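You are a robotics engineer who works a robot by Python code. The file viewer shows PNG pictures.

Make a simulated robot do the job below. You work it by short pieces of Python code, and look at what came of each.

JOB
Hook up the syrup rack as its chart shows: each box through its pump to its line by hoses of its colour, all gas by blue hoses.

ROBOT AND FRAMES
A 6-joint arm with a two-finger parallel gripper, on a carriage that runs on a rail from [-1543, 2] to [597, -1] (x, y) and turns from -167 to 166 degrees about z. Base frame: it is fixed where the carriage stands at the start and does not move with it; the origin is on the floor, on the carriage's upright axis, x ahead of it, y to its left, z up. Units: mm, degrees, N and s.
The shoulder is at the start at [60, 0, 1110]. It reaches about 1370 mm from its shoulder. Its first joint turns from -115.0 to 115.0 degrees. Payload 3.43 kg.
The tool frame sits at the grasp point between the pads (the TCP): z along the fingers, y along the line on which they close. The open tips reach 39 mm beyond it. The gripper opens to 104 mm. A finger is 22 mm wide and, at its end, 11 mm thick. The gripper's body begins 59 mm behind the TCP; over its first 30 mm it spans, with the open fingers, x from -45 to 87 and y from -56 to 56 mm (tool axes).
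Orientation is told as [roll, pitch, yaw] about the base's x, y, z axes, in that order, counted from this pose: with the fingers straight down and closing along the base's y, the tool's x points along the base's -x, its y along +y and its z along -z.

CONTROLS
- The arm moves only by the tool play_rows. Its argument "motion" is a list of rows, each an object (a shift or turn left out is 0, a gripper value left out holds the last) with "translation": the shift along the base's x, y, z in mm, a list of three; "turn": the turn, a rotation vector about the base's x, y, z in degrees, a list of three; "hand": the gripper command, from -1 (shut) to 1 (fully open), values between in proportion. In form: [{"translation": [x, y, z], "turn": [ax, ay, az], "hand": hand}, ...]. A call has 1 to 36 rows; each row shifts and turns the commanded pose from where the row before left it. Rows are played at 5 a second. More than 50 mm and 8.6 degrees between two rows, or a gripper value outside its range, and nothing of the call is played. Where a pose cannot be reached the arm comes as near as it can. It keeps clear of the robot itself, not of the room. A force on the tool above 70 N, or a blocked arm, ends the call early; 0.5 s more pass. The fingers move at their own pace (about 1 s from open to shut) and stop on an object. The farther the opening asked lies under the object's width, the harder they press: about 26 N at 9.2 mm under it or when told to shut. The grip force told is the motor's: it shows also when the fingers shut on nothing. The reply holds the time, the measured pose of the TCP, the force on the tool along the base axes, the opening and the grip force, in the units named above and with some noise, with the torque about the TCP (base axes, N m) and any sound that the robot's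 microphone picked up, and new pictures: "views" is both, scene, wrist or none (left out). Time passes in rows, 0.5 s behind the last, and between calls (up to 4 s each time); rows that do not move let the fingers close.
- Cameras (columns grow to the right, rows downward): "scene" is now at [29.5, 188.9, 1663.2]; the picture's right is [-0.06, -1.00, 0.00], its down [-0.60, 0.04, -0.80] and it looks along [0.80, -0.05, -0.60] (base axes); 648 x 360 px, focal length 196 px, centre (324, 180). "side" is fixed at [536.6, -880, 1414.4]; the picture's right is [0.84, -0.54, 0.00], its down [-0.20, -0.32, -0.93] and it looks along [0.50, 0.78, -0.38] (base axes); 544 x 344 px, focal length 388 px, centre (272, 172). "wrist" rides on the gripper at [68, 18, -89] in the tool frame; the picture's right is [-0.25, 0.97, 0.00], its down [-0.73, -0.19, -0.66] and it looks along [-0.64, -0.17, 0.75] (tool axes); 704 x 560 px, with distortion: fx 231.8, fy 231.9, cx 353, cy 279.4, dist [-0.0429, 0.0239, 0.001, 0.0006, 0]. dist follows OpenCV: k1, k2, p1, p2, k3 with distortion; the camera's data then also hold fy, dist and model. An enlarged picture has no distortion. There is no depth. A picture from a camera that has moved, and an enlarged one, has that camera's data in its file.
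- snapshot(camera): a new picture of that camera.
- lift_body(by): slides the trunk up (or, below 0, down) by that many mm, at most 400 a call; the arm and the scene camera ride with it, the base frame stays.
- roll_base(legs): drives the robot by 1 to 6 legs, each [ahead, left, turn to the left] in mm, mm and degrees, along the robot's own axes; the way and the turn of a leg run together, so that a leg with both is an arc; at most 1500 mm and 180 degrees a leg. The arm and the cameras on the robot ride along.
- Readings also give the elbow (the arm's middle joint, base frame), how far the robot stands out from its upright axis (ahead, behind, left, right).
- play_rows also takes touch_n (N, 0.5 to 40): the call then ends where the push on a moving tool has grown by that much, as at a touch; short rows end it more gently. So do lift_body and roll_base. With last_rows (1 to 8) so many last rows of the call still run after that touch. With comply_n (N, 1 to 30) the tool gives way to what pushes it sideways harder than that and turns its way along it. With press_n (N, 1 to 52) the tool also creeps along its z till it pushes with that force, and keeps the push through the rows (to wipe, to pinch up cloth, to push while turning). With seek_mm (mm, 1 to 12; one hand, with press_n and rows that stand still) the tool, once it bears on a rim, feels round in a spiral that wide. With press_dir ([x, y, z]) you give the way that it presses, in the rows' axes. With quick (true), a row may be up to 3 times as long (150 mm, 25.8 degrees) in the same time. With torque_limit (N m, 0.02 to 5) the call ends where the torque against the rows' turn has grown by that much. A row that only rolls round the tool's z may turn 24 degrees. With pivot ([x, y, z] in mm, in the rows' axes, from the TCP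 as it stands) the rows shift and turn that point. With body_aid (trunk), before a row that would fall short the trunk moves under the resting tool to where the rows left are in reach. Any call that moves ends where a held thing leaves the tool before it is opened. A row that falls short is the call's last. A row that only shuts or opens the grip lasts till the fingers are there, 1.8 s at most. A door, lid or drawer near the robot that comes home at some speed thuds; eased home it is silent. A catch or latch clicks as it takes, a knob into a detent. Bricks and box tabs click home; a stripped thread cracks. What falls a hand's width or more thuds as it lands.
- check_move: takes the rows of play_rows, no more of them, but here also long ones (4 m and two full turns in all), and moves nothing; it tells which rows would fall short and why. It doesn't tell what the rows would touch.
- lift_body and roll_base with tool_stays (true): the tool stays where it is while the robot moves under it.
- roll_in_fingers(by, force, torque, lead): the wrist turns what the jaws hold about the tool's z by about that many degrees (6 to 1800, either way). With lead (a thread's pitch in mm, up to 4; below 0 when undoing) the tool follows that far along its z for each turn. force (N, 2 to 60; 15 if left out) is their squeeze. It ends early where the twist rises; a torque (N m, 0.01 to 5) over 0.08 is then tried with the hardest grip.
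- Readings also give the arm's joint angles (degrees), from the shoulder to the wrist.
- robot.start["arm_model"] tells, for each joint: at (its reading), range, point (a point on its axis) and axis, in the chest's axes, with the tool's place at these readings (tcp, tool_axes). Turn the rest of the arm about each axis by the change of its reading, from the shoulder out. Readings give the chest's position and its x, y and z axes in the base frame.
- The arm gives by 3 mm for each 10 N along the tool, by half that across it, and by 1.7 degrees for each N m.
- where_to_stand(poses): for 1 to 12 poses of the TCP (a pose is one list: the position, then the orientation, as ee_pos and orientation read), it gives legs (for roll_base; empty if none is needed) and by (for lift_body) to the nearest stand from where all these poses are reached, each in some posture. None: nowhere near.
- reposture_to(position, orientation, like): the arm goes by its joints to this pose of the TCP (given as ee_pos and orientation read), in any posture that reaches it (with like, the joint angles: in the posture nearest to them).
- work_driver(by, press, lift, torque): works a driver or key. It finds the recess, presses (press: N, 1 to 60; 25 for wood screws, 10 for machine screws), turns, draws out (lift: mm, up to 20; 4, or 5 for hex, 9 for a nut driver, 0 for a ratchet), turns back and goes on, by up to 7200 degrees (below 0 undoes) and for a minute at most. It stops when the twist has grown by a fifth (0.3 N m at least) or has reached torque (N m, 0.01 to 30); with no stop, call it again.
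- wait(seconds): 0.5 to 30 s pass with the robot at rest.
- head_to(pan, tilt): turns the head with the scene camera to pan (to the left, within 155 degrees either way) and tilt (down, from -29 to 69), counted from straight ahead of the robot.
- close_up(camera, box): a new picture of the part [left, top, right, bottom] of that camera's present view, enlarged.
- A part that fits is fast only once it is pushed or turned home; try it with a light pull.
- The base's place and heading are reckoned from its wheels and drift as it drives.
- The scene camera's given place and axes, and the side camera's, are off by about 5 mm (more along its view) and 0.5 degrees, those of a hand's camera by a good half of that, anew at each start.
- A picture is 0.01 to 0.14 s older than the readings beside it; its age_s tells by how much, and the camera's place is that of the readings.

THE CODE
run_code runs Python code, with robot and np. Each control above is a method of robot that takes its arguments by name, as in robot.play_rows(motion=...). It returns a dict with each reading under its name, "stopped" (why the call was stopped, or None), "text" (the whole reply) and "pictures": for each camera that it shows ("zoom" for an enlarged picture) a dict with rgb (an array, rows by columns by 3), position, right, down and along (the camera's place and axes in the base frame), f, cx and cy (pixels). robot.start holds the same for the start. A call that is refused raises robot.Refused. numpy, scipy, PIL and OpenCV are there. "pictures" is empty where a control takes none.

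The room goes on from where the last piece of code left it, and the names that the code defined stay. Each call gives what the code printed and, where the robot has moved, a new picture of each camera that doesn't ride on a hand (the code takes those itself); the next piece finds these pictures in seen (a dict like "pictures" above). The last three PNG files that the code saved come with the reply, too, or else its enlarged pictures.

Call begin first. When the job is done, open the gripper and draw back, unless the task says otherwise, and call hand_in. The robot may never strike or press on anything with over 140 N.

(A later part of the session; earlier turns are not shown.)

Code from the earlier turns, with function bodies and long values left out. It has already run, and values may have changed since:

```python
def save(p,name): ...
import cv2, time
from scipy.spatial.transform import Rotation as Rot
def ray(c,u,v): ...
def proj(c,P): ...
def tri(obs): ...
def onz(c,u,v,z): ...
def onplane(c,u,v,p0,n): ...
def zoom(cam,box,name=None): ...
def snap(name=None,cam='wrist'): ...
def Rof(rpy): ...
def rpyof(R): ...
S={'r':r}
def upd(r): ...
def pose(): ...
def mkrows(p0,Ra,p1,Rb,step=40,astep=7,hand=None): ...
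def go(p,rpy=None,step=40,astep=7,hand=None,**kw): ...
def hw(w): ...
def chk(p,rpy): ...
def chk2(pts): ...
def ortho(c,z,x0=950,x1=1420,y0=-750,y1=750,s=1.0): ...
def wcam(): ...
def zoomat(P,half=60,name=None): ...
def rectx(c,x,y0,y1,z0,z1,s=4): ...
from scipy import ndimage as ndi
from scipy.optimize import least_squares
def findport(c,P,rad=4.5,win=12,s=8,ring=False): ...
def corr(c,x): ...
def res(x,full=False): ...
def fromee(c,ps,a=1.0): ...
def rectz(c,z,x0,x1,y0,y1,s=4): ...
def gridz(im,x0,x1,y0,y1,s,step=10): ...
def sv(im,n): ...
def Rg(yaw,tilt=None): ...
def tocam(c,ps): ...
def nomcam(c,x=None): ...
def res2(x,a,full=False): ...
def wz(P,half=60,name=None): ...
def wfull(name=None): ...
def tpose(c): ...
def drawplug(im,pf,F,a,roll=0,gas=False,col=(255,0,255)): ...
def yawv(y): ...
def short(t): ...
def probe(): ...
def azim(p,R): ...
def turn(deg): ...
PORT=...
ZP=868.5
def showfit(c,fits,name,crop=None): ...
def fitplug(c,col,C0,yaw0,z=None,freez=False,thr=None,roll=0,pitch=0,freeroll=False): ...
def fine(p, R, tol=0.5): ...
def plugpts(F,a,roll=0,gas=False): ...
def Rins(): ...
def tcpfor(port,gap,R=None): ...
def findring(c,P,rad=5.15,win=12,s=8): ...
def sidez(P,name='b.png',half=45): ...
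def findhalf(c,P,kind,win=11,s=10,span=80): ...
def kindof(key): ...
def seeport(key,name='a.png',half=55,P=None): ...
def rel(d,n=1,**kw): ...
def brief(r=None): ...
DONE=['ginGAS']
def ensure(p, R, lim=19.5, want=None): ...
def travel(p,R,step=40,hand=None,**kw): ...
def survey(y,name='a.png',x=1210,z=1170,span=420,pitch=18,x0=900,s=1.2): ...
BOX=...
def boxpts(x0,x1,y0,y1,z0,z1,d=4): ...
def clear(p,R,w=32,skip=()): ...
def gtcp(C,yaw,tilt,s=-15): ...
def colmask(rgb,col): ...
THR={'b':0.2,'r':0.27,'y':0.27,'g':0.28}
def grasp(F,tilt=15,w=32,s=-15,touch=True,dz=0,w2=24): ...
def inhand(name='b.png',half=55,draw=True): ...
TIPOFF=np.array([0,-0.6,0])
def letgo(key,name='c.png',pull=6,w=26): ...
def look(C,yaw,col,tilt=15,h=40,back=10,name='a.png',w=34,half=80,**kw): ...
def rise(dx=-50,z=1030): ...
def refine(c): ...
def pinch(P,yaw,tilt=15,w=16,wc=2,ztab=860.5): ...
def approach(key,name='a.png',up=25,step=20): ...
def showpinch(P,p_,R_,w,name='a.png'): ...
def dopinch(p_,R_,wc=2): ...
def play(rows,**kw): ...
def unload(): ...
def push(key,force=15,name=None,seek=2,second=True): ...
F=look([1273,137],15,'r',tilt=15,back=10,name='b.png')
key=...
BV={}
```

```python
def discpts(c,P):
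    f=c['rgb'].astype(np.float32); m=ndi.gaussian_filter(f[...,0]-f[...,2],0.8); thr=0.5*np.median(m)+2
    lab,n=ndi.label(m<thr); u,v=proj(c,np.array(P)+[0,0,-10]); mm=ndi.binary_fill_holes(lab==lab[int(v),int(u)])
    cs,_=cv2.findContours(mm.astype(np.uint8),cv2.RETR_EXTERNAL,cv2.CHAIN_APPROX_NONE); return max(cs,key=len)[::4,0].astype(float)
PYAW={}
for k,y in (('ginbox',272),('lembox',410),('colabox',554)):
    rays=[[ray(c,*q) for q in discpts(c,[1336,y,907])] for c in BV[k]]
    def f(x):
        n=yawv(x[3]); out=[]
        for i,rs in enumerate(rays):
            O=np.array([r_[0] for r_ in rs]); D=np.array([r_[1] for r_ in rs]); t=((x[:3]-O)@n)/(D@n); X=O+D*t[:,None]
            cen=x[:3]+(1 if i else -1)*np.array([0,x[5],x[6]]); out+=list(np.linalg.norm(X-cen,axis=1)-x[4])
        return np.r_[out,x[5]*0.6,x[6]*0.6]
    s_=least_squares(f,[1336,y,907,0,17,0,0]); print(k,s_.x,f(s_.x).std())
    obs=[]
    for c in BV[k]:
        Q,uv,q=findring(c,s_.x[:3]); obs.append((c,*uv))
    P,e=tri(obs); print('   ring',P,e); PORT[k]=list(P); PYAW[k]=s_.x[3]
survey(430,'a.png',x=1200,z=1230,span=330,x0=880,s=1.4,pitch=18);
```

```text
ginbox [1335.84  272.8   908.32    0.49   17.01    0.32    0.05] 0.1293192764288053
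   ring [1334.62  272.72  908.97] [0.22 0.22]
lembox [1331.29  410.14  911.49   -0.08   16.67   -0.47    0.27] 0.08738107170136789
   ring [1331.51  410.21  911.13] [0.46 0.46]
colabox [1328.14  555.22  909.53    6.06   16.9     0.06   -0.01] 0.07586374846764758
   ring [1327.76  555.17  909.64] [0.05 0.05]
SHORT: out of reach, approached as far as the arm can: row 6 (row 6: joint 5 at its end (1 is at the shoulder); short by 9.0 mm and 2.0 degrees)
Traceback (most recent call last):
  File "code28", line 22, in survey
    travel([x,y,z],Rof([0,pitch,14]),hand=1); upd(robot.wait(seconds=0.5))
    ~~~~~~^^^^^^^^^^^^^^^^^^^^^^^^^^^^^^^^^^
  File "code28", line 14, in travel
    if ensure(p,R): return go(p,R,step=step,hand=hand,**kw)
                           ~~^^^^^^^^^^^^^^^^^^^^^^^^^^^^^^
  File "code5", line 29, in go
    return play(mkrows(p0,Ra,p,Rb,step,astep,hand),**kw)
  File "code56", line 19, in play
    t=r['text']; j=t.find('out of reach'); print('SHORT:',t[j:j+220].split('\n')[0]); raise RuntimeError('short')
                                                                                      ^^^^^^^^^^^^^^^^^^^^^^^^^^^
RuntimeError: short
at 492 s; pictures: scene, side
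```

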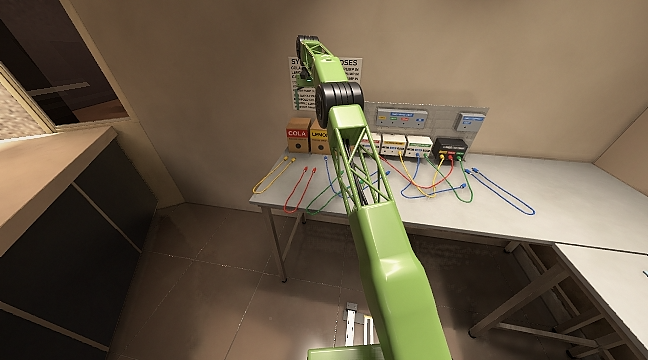

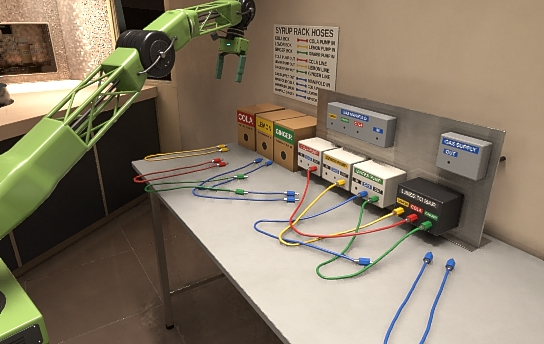

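```python
PORT['ginbox']=[1335.3,272.7,909.0]; PORT['lembox']=[1333.5,410.2,910]; PORT['colabox']=[1328.2,555.2,909.5]
PYAW={'colabox':6.0}; PORT['colaGAS']=[1338,124,919]; PORT['colaIN']=[1338,166,919]
BOX['boxes']=[1333,1560,205,478,860,1032]; BOX['colab']=[1325,1560,488,622,860,1032]
def PR(key): return Rot.from_euler('z',PYAW.get(key,0),degrees=True).as_matrix()
def Rins(key=None):
    at=S['at']; tl=np.degrees(np.arctan2(at[2],-at[0])); return Rg(PYAW.get(key,0),tl)
def tcpk(key,gap,dy=0,dz=0):
    return np.array(PORT[key],float)+PR(key)@np.array([-14-gap,dy,dz])-Rins(key)@S['Ft']
def seeport(key,name='a.png',half=55,P=None):
    P=np.array(PORT[key] if P is None else P,float); gas=S['F']['col']=='b'; M=PR(key)
    p,R=pose(); c0=wz(0.25*P+0.75*(p+R@S['Ft']),half); c=dict(c0)
    c['position']=P+M.T@(c0['position']-P)
    for k in ('right','down','along'): c[k]=M.T@c0[k]
    d=findhalf(c,P,kindof(key))
    pt,Rt=tpose(c); Fw=pt+Rt@S['Ft']; aw=Rt@S['at']; tip=Fw+14*aw
    im=c['rgb'].copy(); drawplug(im,lambda X:proj(c,X),Fw,aw,0 if S['r']['grip_width']>17.2 else 30,gas)
    t=np.radians(np.arange(0,360,10)); rad=(3.6 if gas else 4.7)+1.3
    q=proj(c,d[0]+rad*np.stack([0*t,np.cos(t),np.sin(t)],1)); cv2.polylines(im,[np.round(q*16).astype(np.int32)],True,(0,255,255),1,cv2.LINE_AA,4)
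    print('port',d[0],'q %.1f'%d[2],'port-tip',d[0]-tip)
    if name: sv(np.ascontiguousarray(im[::-1,::-1][40:520,112:592]),name)
    S['c']=c0; S['q']=d[2]; return d[0],tip
def approach(key,name='a.png',up=25,step=20):
    R=Rins(key)
    for g in (50,16,-14):
        cl=clear(tcpk(key,g),R,18.5); 
        if cl[0]<1: print('clearance at gap',g,cl)
    travel(tcpk(key,55,0,up),R,step=step); ensure(tcpk(key,-14),R,lim=20)
    go(tcpk(key,45),R,step=12); r=go(tcpk(key,18,2.5),R,step=10,touch_n=8); upd(robot.wait(seconds=0.5)); brief()
    p,R=pose(); refine(wz(p+R@S['Ft'],55))
    Q,tip=seeport(key,name); S['d']=Q-tip-TIPOFF; S['Q']=Q
    return abs(S['d'][1])<7 and abs(S['d'][2])<4 and S['q']>25
def push(key,force=15,name=None,seek=2,second=True):
    d=S['d']; Q=S['Q']; M=PR(key); n=M[:,0]; assert abs(d[1])<9 and abs(d[2])<6
    if second:
        rel(M@[d[0]-11,d[1],d[2]],3); upd(robot.wait(seconds=0.5))
        Q,tip=seeport(key,name,P=S['Q']); d=Q-tip-TIPOFF
        if np.hypot(d[1],d[2])>2.8: print('second look disagrees'); sv(S['c']['rgb'][::-1,::-1].copy(),'b.png'); return False
        d[1:]*=0.8
    rel(M@[d[0]-4,d[1],d[2]],3); p0=pose()[0]
    r=rel(20*n,20,touch_n=4); print('to touch %.1f (face expected at 4)'%((r['ee_pos']-p0)@n),r['wrist_force'],r.get('heard'))
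    h=str(r.get('heard'))
    if 'snap' not in h:
        r=upd(robot.play_rows(motion=[{}]*10,press_n=force,press_dir=n.tolist(),seek_mm=seek)); brief(); print(str(r['stopped'])[:70],'| total in',M.T@(pose()[0]-p0)-[4,0,0]); h+=str(r.get('heard'))
    if 'snap' not in h and (pose()[0]-p0)@n>10:
        r=rel(8*n,16,touch_n=18); brief(); h+=str(r.get('heard'))
    unload()
    PORT[key]=[PORT[key][0],Q[1],Q[2]]
    return 'snap' in h
def letgo(key,name='c.png',pull=6,w=26):
    n=PR(key)[:,0]
    p_a=pose()[0]; r=rel(-5*n,10,touch_n=pull); dp=pose()[0]-p_a; print('pulled',dp,'held' if r['stopped'] else 'NOT HELD',r.get('heard'))
    if not r['stopped'] or dp[0]<-2.5: return False
    play([{'hand':hw(w)}]); p,R=pose(); r=go(p-(22 if 'box' in key else 12)*n+[0,0,38],R,step=8)
    c=wz(PORT[key],60); sv(np.ascontiguousarray(cv2.resize(c['rgb'][::-1,::-1],None,fx=0.6,fy=0.6,interpolation=cv2.INTER_AREA)),name); DONE.append(key); print(DONE); return True
def showfit(c,fits,name,crop=None):
    im=c['rgb'].copy()
    for F in fits: drawplug(im,lambda P:proj(c,P),F['C']+13*F['a'],F['a'],F['roll'],F['col']=='b')
    sv(np.ascontiguousarray(cv2.resize(im[::-1,::-1],None,fx=0.75,fy=0.75,interpolation=cv2.INTER_AREA)),name)
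go([1150,400,1100],Rg(0,10))
F=look([1141,256],-22,'g',tilt=25,back=10,name='b.png',freez=True,freeroll=True)
sidez([1141,256,870],'a.png',half=25);
```

```text
plug [1142.46  257.89  865.06] yaw -24.6 pitch -3.8 roll 4.9 err 0.16 True
at 496 s; pictures: scene, side, b.png, a.png
```

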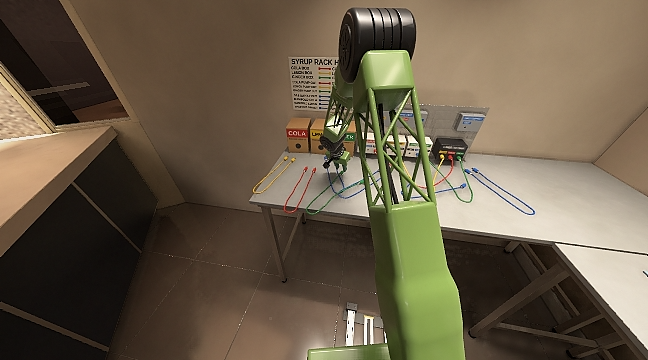

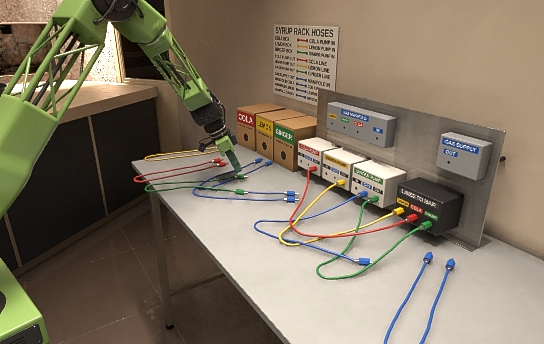

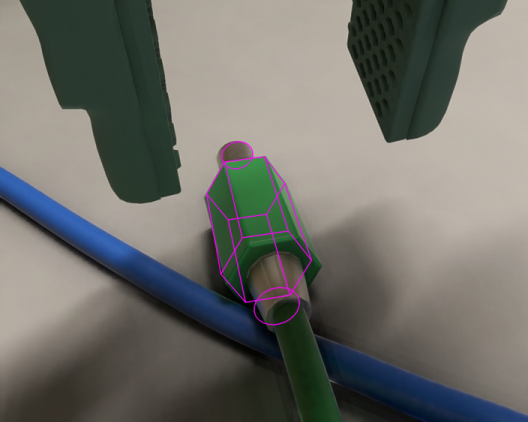

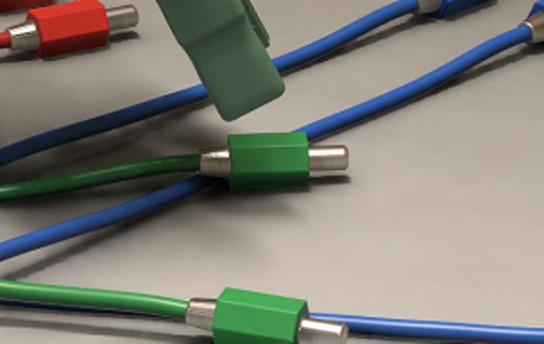

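```python
def grasp(F,tilt=15,w=32,s=-15,touch=True,dz=0,w2=24,slide=0):
    R=Rg(F['yaw'],tilt); a=yawv(F['yaw']); G=F['C']+a*(13+s); tl=np.radians(tilt)
    zt=860.5+23.2*np.cos(tl)+8.8*np.sin(tl)+(F['C'][2]-ZP)+dz
    def tcp(z): return G-R[:,2]*((z-G[2])/np.cos(tl))
    p=tcp(zt+1); cl=clear(p+a*slide,R,w); print('clear',cl)
    assert cl[0]>2
    go(tcp(zt+26)+a*slide,R,step=15,hand=hw(w))
    r=go(tcp(zt+3)+[0,0,3]+a*slide,R,step=5,touch_n=6)
    if r['stopped']: brief(); return False
    if slide:
        r=play([{'translation':[0,0,-0.7]}]*12,touch_n=3); print('touch z',r['ee_pos'][2]); rel([0,0,0.8]); rel(-a*slide,int(abs(slide)/3)+1)
    play([{'hand':hw(w2)}])
    if touch:
        r=play([{'translation':[0,0,-0.7]}]*12,touch_n=3); print('touch z',r['ee_pos'][2],'exp %.1f'%(zt+1.1),r['wrist_force'])
    else: go(p,R,step=3)
    r=play([{'hand':-1},{'hand':-1}]); brief()
    S['gp']=pose(); S['F']=F; p,R=pose(); S['Ft']=R.T@(F['C']+13*F['a']-p); S['Ft'][1]=0; S['at']=R.T@F['a']; S['at'][1]=0; S['at']/=np.linalg.norm(S['at'])
    print('front in tool',S['Ft'],S['at']); return 14<r['grip_width']<20
c=F['c']; F=fitplug(c,'g',F['C'],F['yaw'],z=869); F['c']=c; print(F['C'],F['yaw'],F['err'])
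if grasp(F,tilt=25,w=29,slide=25):
    inhand('a.png'); rel([0,0,40],4); inhand('b.png')
```

```text
[1137.34  260.47  868.99] -24.26417164408177 0.44923093819608373
clear (144.8, 'boxes')
touch z 888.2
touch z 888.6 exp 886.8 [1.4, -0.5, 0.9]
pos [1127.6  262.4  888.6] rpy [  0.4 -25.  -24.4] F [-0.1 -0.6 -0.1] w 18.3 g 26.3 heard None
front in tool [-12.26   0.    27.36] [-0.91  0.    0.42]
at 508 s; pictures: scene, side, a.png, b.png
```

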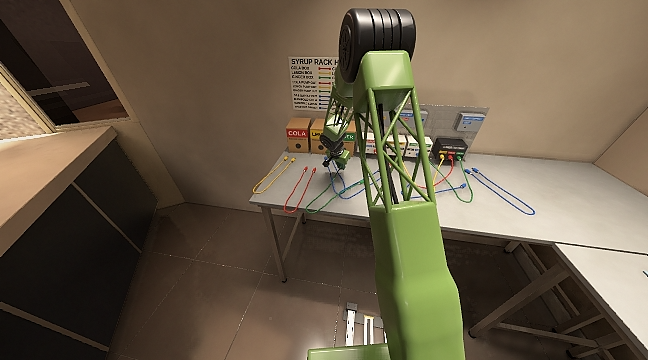

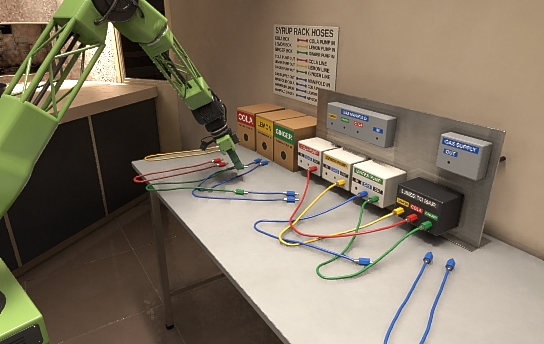

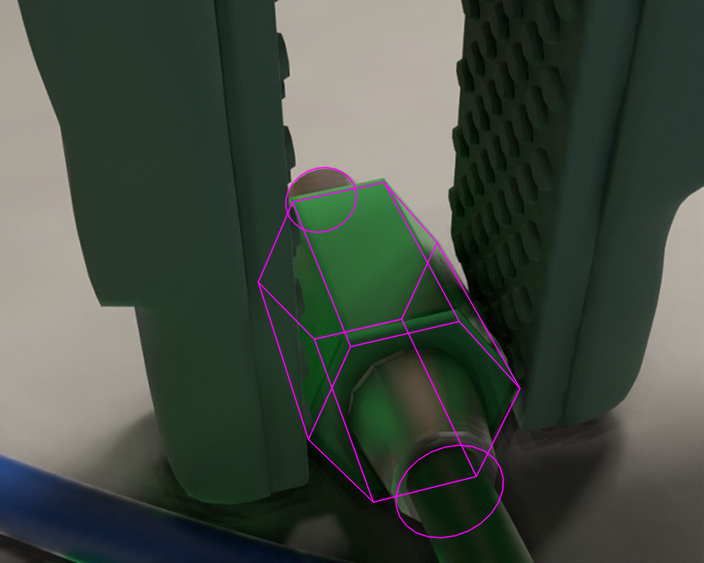

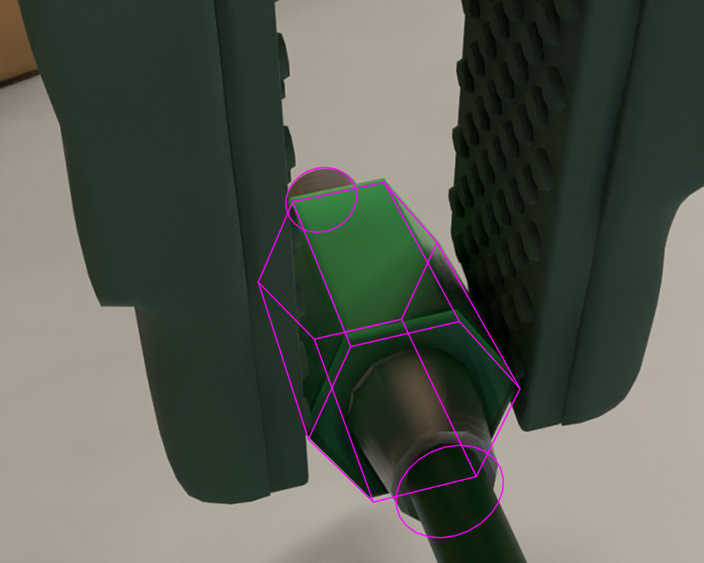

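```python
key='ginbox'; zoom('side',[225,90,345,190],'b.png')
if approach(key,up=15,step=12) and push(key,force=14) and letgo(key):
    rise(-60,1060)
```

```text
clearance at gap -14 (0.6, 'boxes')
pos [1280.   274.   927.6] rpy [  0.4 -25.2  -0.3] F [-0.3  0.8  0.1] w 18.3 g 25.7 heard None
held plug height correction 0.40 [0.4 0.4 0.4 0.4 0.4]
port [1335.3  272.2  908.6] q 83.8 port-tip [18.09 -1.53 -0.42]
port [1335.3  271.4  909. ] q 59.6 port-tip [11.11 -0.27 -1.06]
to touch 0.1 (face expected at 4) [-1.1, -0.1, -0.9] None
pos [1306.   272.5  930. ] rpy [  0.3 -24.1  -0.5] F [-1.1  0.5  2.2] w 18.3 g 26.4 heard None
stopped in row 10: it sank and bears again, or is held from two sides; | total in [6.5 0.5 2.3]
pos [1308.9  272.2  930.8] rpy [  0.3 -23.6  -0.3] F [-3.9 -0.8  0.3] w 18.3 g 26.1 heard snap
pulled [ 0.   0.  -0.1] held None
['ginGAS', 'ginLINE', 'lemOUT', 'ginOUT', 'lemLINE', 'colaLINE', 'colaOUT', 'ginbox']
at 534 s; pictures: scene, side, b.png, a.png, c.png
```

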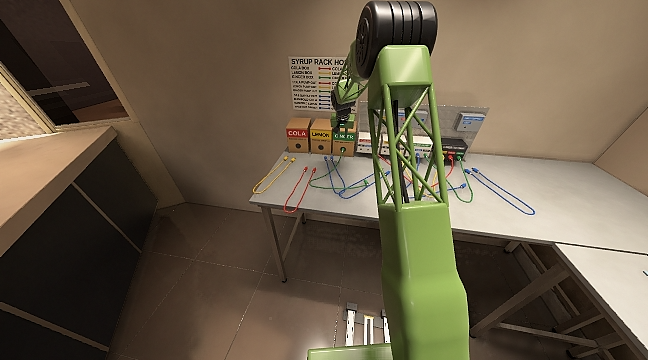

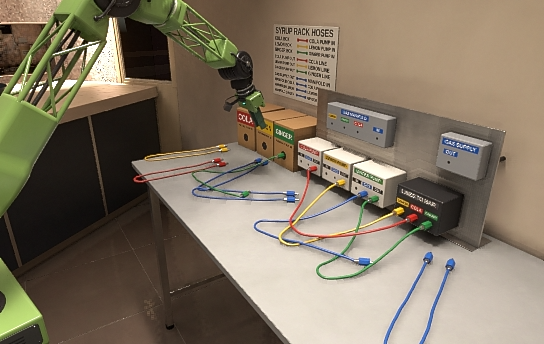

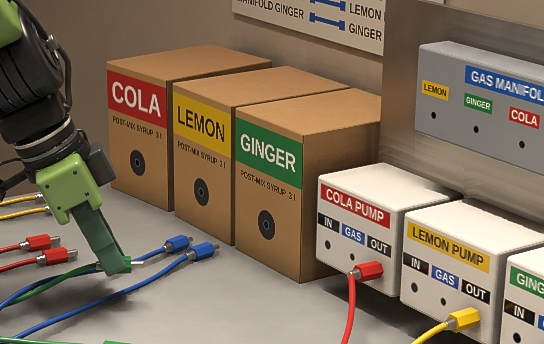

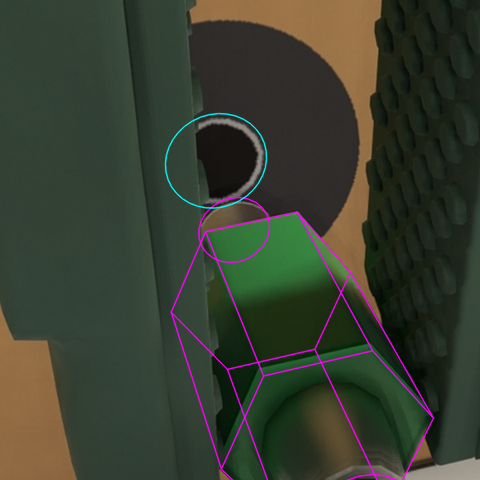

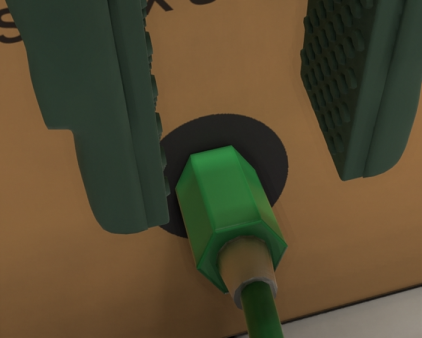

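```python
survey(190,'a.png',x=1170,z=1170,span=370,x0=850,s=1.35,pitch=18);
```

```text
at 536 s; pictures: scene, side, a.png
```

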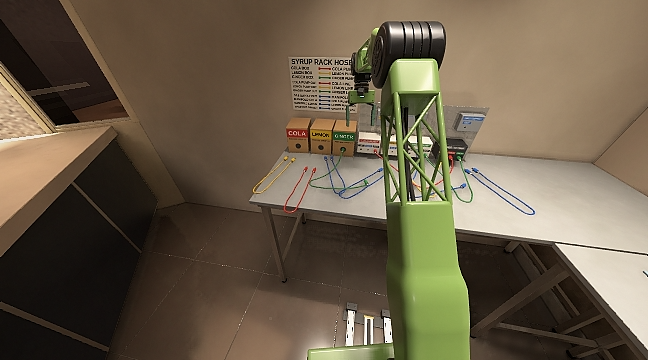

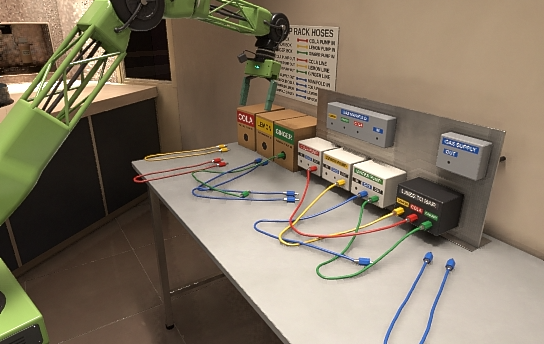

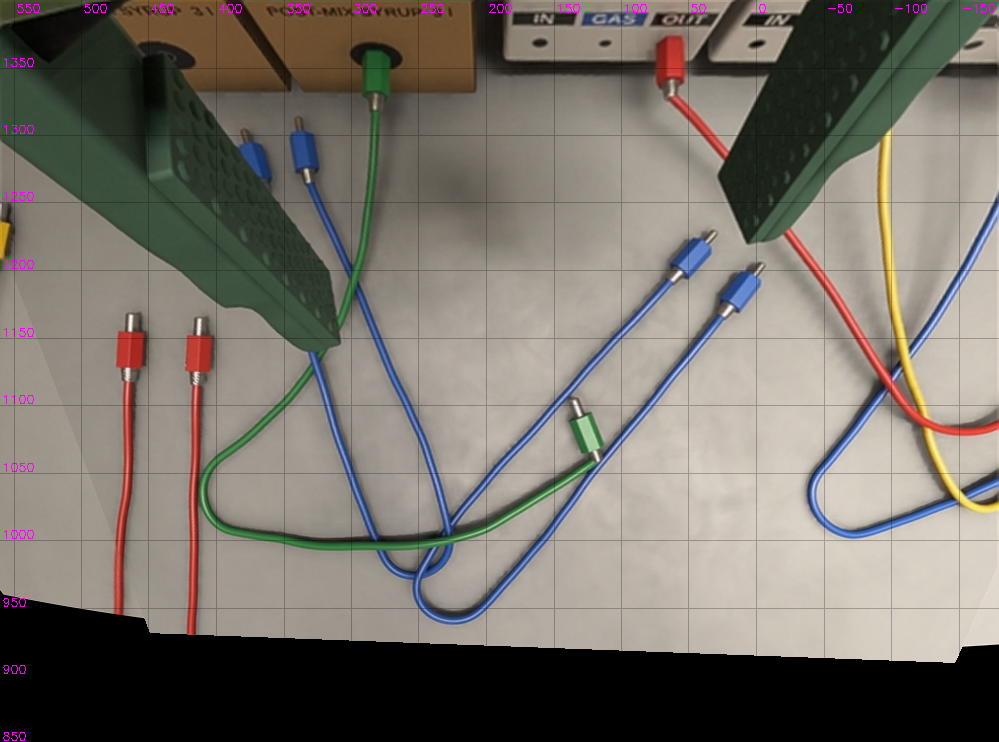

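```python
F=look([1082,128],20,'g',tilt=18,back=10,name='b.png',w=44)
def footprint(F,tilt,w,slide=0,name='a.png',s=-15):
    c=F['c']; C=F['C']; bx=(C[0]-45,C[0]+45,C[1]-45,C[1]+45); im=rectz(c,864.5,*bx,5); a=yawv(F['yaw']); l=yawv(F['yaw']+90); tl=np.radians(tilt)
    for sg in(1,-1):
        pts=[C+a*(13+s+slide+t)+sg*l*u for t,u in((-11,w/2),(11,w/2),(11,w/2+11),(-11,w/2+11))]
        q=np.array([[(bx[3]-p[1])*5,(bx[1]-p[0])*5] for p in pts]).astype(np.int32); cv2.polylines(im,[q],True,(255,0,255),1)
    sv(im,name)
footprint(F,20,25,4)
```

```text
plug [1079.23  126.45  868.5 ] yaw 19.8 pitch -0.0 roll 0.0 err 0.31 True
at 540 s; pictures: scene, side, b.png, a.png
```

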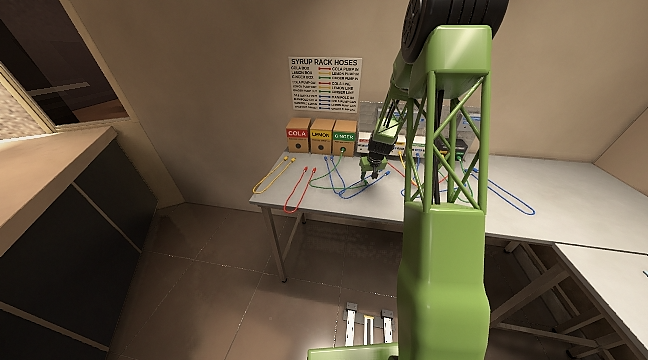

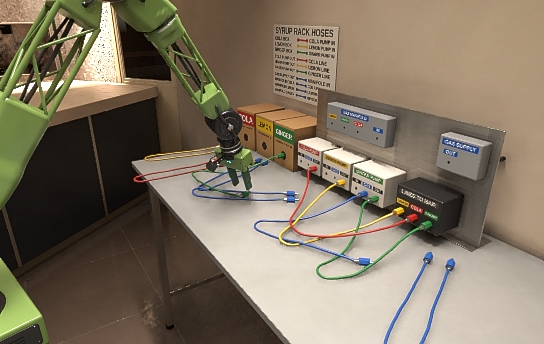

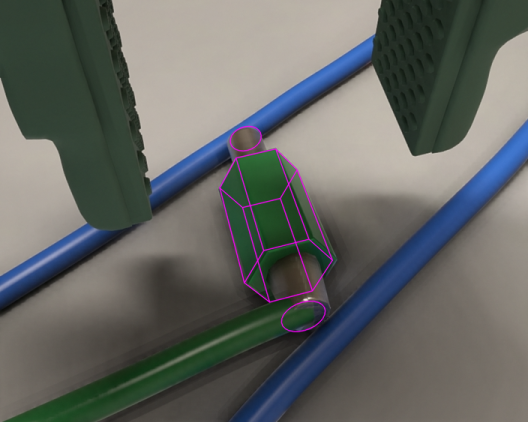

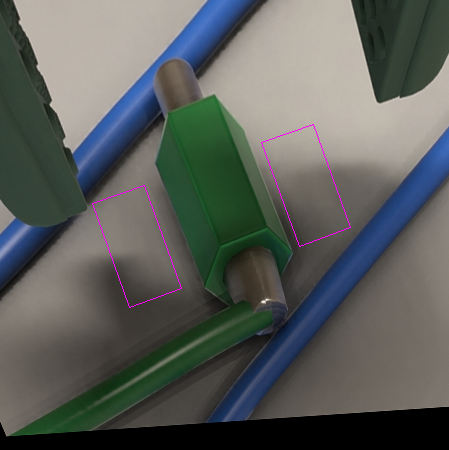

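```python
if grasp(F,tilt=18,w=27,s=-14,w2=23):
    rel([0,0,50],4); inhand('b.png')
    r=travel([1130,110,1080],Rins(),step=15); turn(-10)
    r=travel([1200,-100,1040],Rins(),step=15); brief()
    key='ginIN'; ok=approach(key,up=45,step=12); print(ok)
    zoom('side',[160,125,430,296],'c.png')
```

```text
clear (188.2, 'colaOUT')
touch z 886.8 exp 886.4 [-1.2, -0.1, 0.5]
pos [1070.3  125.4  886.8] rpy [ -0.3 -17.9  20.2] F [1.1 0.9 0.5] w 18.4 g 25.5 heard None
front in tool [-15.06   0.    24.11] [-0.95  0.    0.31]
turned [270.7, -2.3, 4.1] -4.2 None
pos [1200.7 -100.5 1039.1] rpy [  0.1 -17.8   0.2] F [ 0.  -0.1 -0.7] w 18.4 g 26.2 heard None
pos [1283.5 -112.   935.9] rpy [ -0.4 -17.6   0.2] F [-0.7  0.1 -0.8] w 18.4 g 25.7 heard None
held plug height correction -2.60 [-2.5 -2.5 -2.6 -2.6 -2.7]
port [1338.  -114.1  918.1] q 107.8 port-tip [18.59 -1.78  2.63]
True
at 560 s; pictures: scene, side, b.png, a.png, c.png
```

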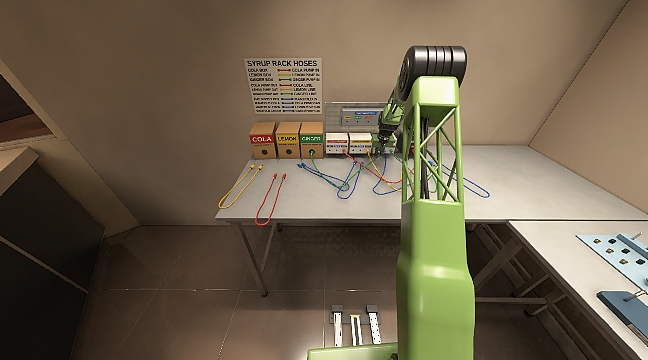

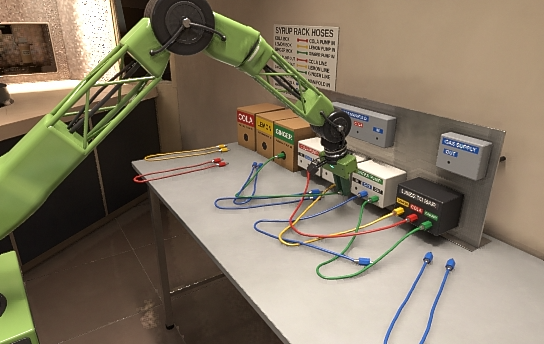

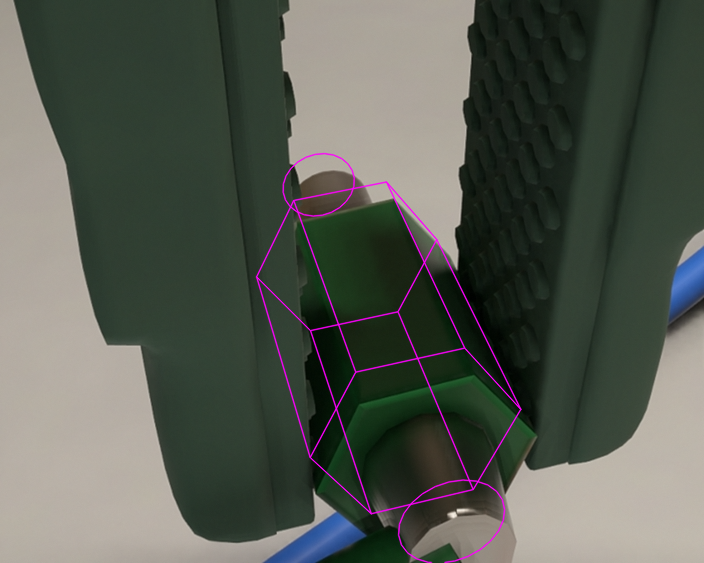

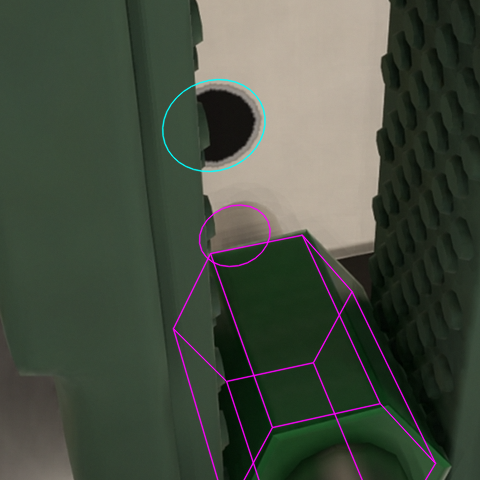

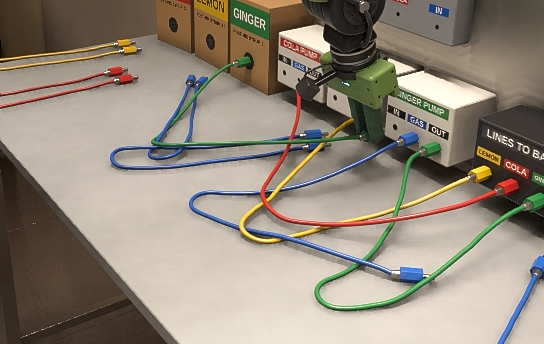

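```python
def refine(c):
    col=S['F']['col']; m=ndi.gaussian_filter(colmask(c['rgb'],col),0.7); pt,Rt=tpose(c); at=S['at']; tl=np.arctan2(at[2],-at[0])
    ut=np.array([-np.sin(tl),0,-np.cos(tl)])
    if S.get('ontable',True):
        h0=-(860.5+23.2*np.cos(tl)+8.8*np.sin(tl)+1.1-868.5); S['Ft']=S['Ft']+ut*(h0-S['Ft']@ut)
    a=Rt@at; Fw=pt+Rt@S['Ft']; u=Rt@ut; l=np.cross(u,a); top=7.75 if S['r']['grip_width']>17.2 else 8.2
    ds=[]
    for t in ((-2.5,-1.5,-0.5,0.5,1.5) if top<8 else (-1.3,-1,-0.7)):
        hs=np.arange(-7,6,0.05); q=proj(c,Fw+t*l+np.outer(top+hs,u)); val=ndi.map_coordinates(m,[q[:,1],q[:,0]],order=1); i=np.argmax(val<THR[col]+0.03)
        if i>0: ds.append(hs[i])
    if not ds: print('refine failed'); return
    dz=np.median(ds); v=Fw+top*u-c['position']; k=-(v@u)/(v@a)
    sh,sa=0.6,2.0; den=sh**2+(k*sa)**2; dh=dz*sh**2/den; da=dz*k*sa**2/den
    print('held plug: apparent %.2f -> height %.2f axial %.2f'%(dz,dh,da), np.round(ds,1))
    if abs(dz)<6: S['Ft']=S['Ft']+dh*ut+da*at
p,R=pose(); refine(wz(p+R@S['Ft'],55)); Q,tip=seeport(key,'a.png'); S['d']=Q-tip-TIPOFF; S['Q']=Q
if push(key) and letgo(key):
    rise(-40,1060); survey(190,'b.png',x=1170,z=1170,span=370,x0=850,s=1.35,pitch=18)
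```

```text
held plug: apparent -2.95 -> height -0.51 axial -3.71 [-2.9 -3.  -3.  -3.  -3.1]
port [1338.  -114.1  918.1] q 98.3 port-tip [22.28 -1.79  0.08]
port [1338.  -115.3  918.6] q 63.9 port-tip [10.69 -0.98 -0.84]
to touch 6.4 (face expected at 4) [0.0, -0.5, 0.1] None
pos [1319.8 -114.2  938.9] rpy [ -0.3 -15.2   0.3] F [-0.5 -0.8  0.7] w 18.4 g 25.9 heard snap
stopped in row 10: it sank and bears again, or is held from two sides; | total in [13.4 -0.6  1. ]
pulled [ 0.  -0.1  0. ] held None
['ginGAS', 'ginLINE', 'lemOUT', 'ginOUT', 'lemLINE', 'colaLINE', 'colaOUT', 'ginbox', 'ginIN']
at 577 s; pictures: scene, side, a.png, c.png, b.png
```

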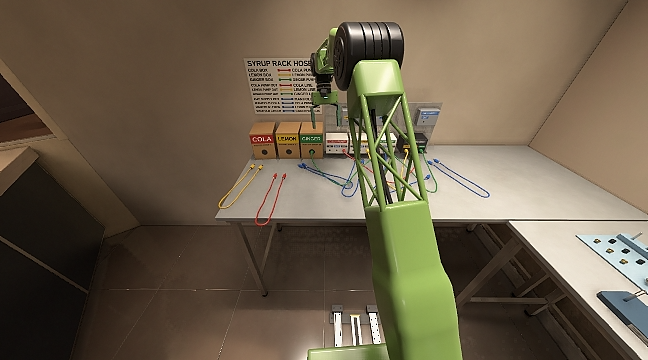

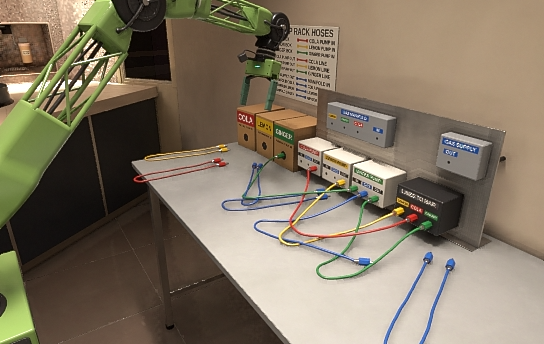

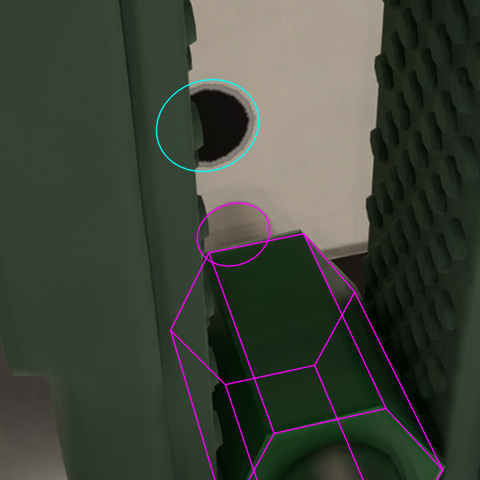

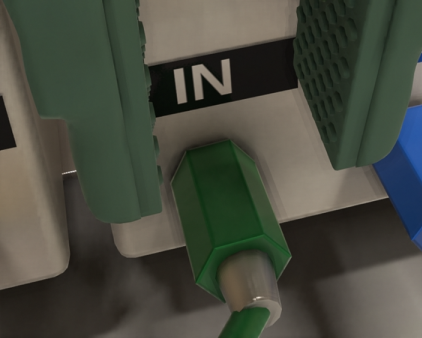

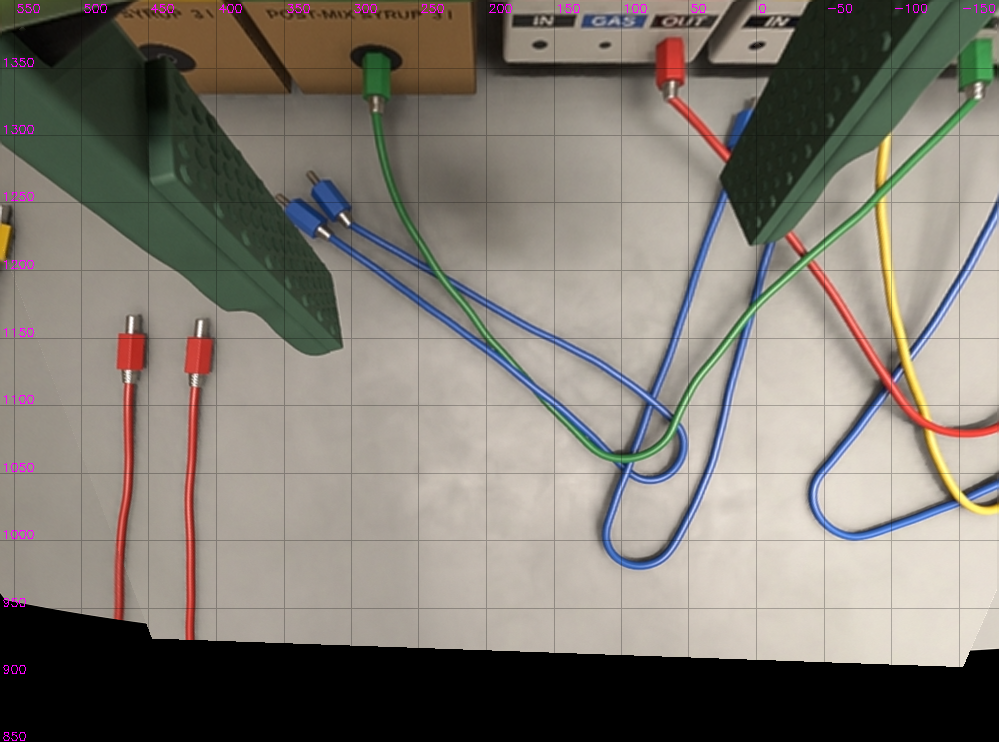

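```python
travel([1090,110,1010],Rof([0,15,14]),hand=1); upd(robot.wait(seconds=0.5))
c=wz([1110,130,866],135); bx=(1020,1220,20,260); sv(gridz(rectz(c,868,*bx,3.6),*bx,3.6,20),'a.png')
travel([1270,-5,1040],Rof([0,0,14]),hand=1); upd(robot.wait(seconds=0.5))
c=wz([1270,0,866],130); bx=(1170,1370,-100,100); sv(gridz(rectz(c,868,*bx,3.2),*bx,3.2,20),'b.png')
```

```text
at 581 s; pictures: scene, side, a.png, b.png
```

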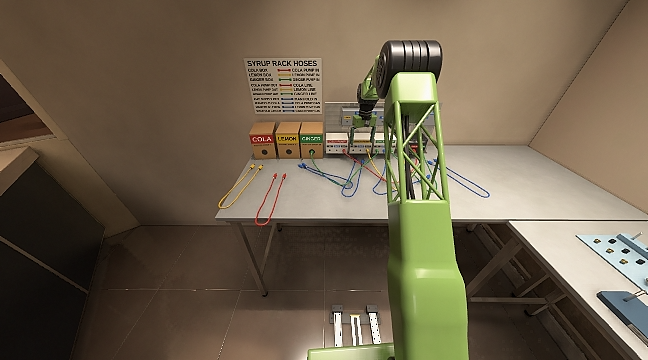

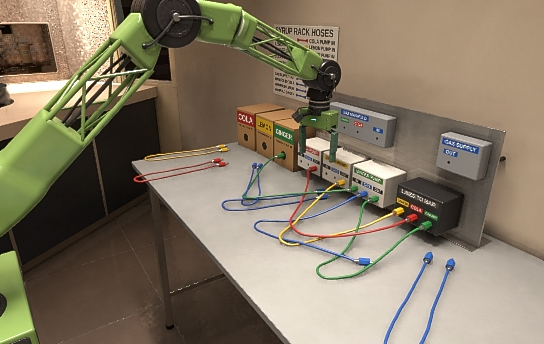

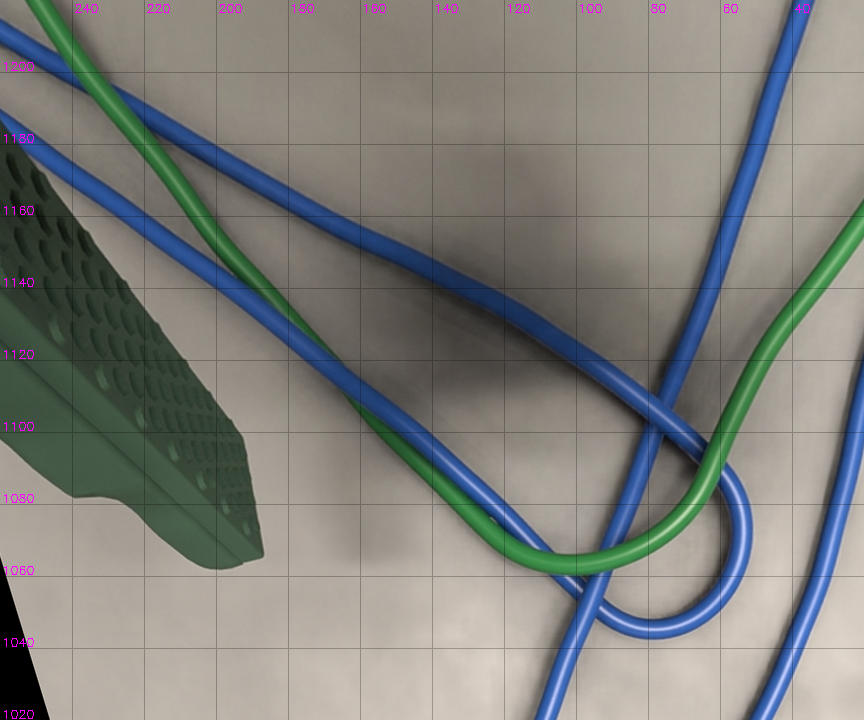

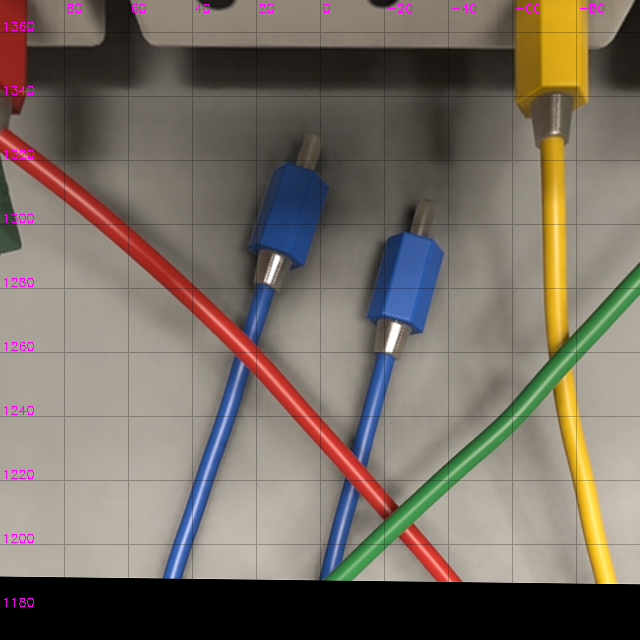

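```python
F=look([1279,-27],-13,'b',tilt=15,back=10,h=62,name='b.png',w=28)
footprint(F,15,26,0,'c.png'); print(clear(*gtcp(F['C'],F['yaw'],15),26))
```

```text
plug [1281.13  -27.1   868.5 ] yaw -15.6 pitch 0.0 roll -0.0 err 0.15 True
(20.1, 'pumps')
at 584 s; pictures: scene, side, b.png, c.png
```

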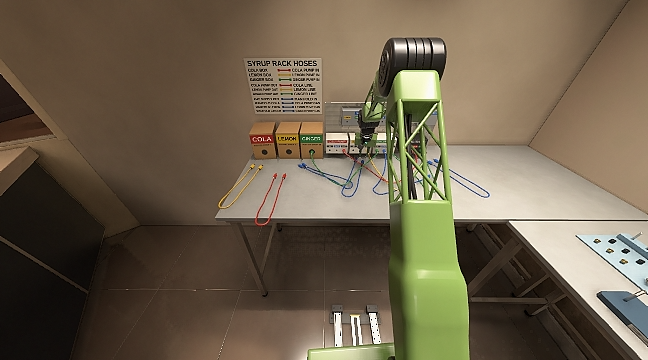

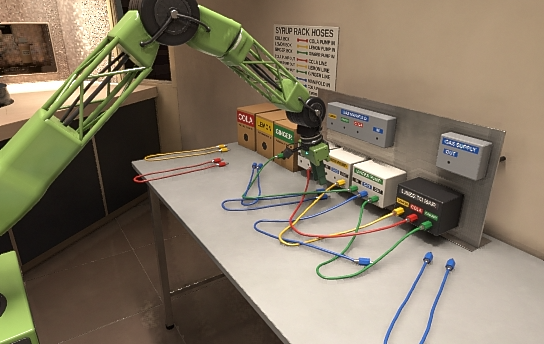

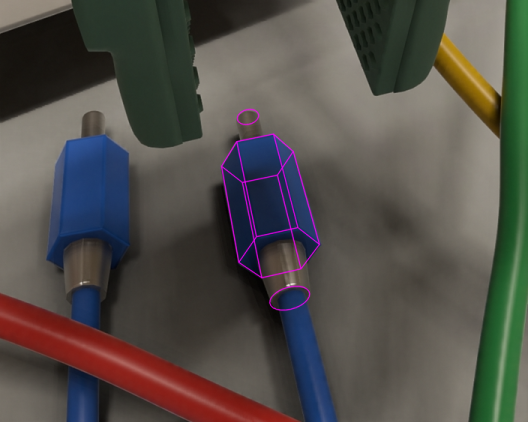

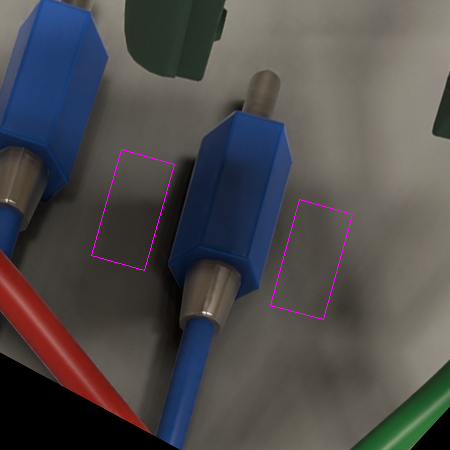

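```python
def approach(key,name='a.png',up=25,step=20,g0=55):
    R=Rins(key)
    for g in (50,16,-14):
        cl=clear(tcpk(key,g),R,18.5); 
        if cl[0]<1: print('clearance at gap',g,cl)
    travel(tcpk(key,g0,0,up),R,step=step); ensure(tcpk(key,-14),R,lim=20)
    go(tcpk(key,max(g0-10,24)),R,step=12); r=go(tcpk(key,18,2.5),R,step=10,touch_n=8); upd(robot.wait(seconds=0.5)); brief()
    p,R=pose(); refine(wz(p+R@S['Ft'],55))
    Q,tip=seeport(key,name); S['d']=Q-tip-TIPOFF; S['Q']=Q
    return abs(S['d'][1])<7 and abs(S['d'][2])<4 and S['q']>25
if grasp(F,tilt=15,w=27,w2=23):
    rel([0,4,30],4); key='lemGAS'
    if approach(key,up=0,step=8,g0=30) and push(key) and letgo(key):
        rise(-30,1060); survey(150,'b.png',x=1170,z=1130,span=260,x0=940,s=1.7,pitch=14)
```

```text
clear (20.1, 'pumps')
touch z 887.3 exp 886.3 [0.0, -0.2, 0.4]
pos [1273.7  -26.6  887.3] rpy [  0.1 -15.  -16.1] F [-0.1  0.8 -0.1] w 18.6 g 26.0 heard None
front in tool [-14.72   0.    23.41] [-0.97  0.    0.26]
pos [1285.1  -15.   937.6] rpy [ -0.6 -14.7   0.2] F [ 0.   0.3 -0.3] w 18.6 g 25.6 heard None
held plug: apparent 0.20 -> height 0.03 axial 0.23 [0.1 0.1 0.2 0.2 0.3]
port [1338.   -16.7  919.8] q 85.6 port-tip [18.59 -2.26 -0.07]
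port [1338.   -16.5  919.3] q 80.8 port-tip [11.2  -0.22 -0.13]
to touch 8.3 (face expected at 4) [0.1, -1.5, -0.1] None
pos [1316.4  -16.7  938. ] rpy [  0.2 -12.8   0.5] F [-2.1 -0.2  0. ] w 18.6 g 25.6 heard snap
stopped in row 10: it sank and bears again, or is held from two sides; | total in [13.8 -1.   0.4]
pulled [-0.1  0.  -0.1] held None
['ginGAS', 'ginLINE', 'lemOUT', 'ginOUT', 'lemLINE', 'colaLINE', 'colaOUT', 'ginbox', 'ginIN', 'lemGAS']
at 620 s; pictures: scene, side, a.png, c.png, b.png
```

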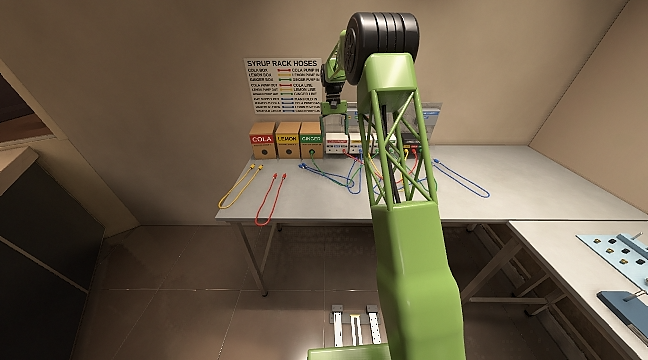

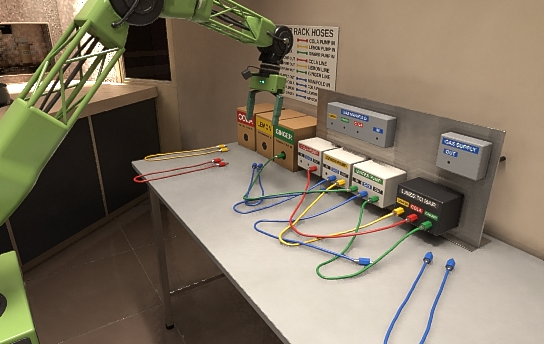

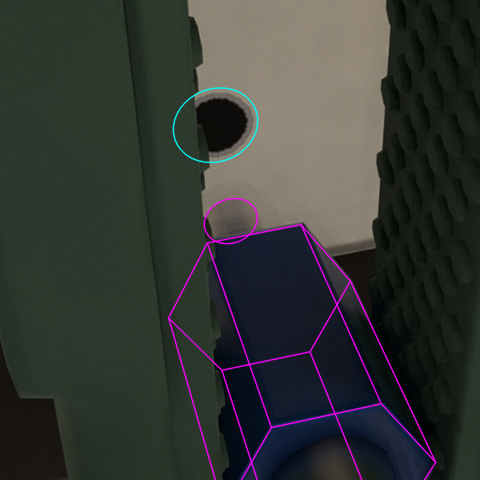

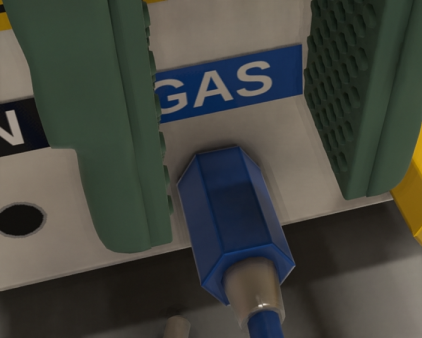

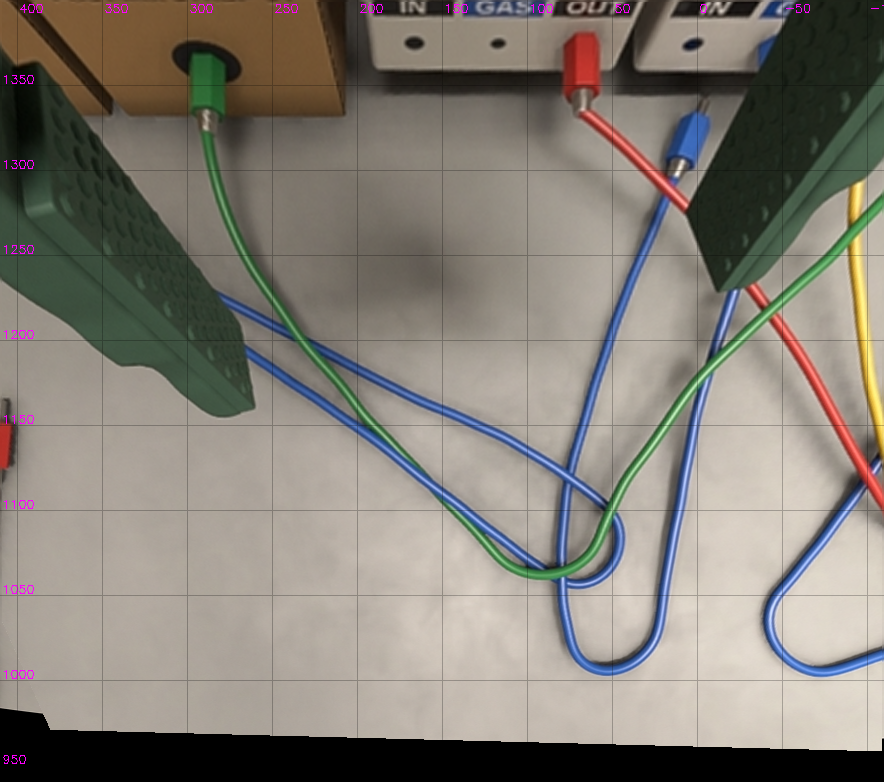

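```python
p_,R_=pinch([1222,43],-22,tilt=10,w=20)
showpinch([1222,43],p_,R_,20)
if dopinch(p_,R_):
    rel([0,0,1.5],1); p,R=pose()
    r=go([1200,100,p[2]],Rg(15,10),step=5,astep=3); r=go([1185,152,p[2]+3],Rg(48,10),step=5,astep=3); brief()
    zoom('side',[190,125,370,239],'c.png')
    rel([0,0,-3],1); upd(robot.wait(seconds=2))
    for w_ in (8,12,18): play([{'hand':hw(w_)},{}])
    rel([0,0,70],5)
    survey(220,'b.png',x=1170,z=1130,span=260,x0=940,s=1.7,pitch=14)
```

```text
clear (37.9, 'colaOUT')
pos [1218.3   44.1  885.5] rpy [  0.   -9.9 -22.1] F [ 0.7 -0.1 -0.2] w 19.9 g 0.1 heard None
pos [1218.3   44.   885.4] rpy [  0.   -9.9 -22.1] F [-0.5  0.1  0.9] w 5.3 g 25.7 heard None
pos [1184.8  151.6  891.2] rpy [  0.2 -10.   48.1] F [-0.1  0.3 -0.8] w 4.5 g 26.2 heard None
at 643 s; pictures: scene, side, a.png, c.png, b.png
```

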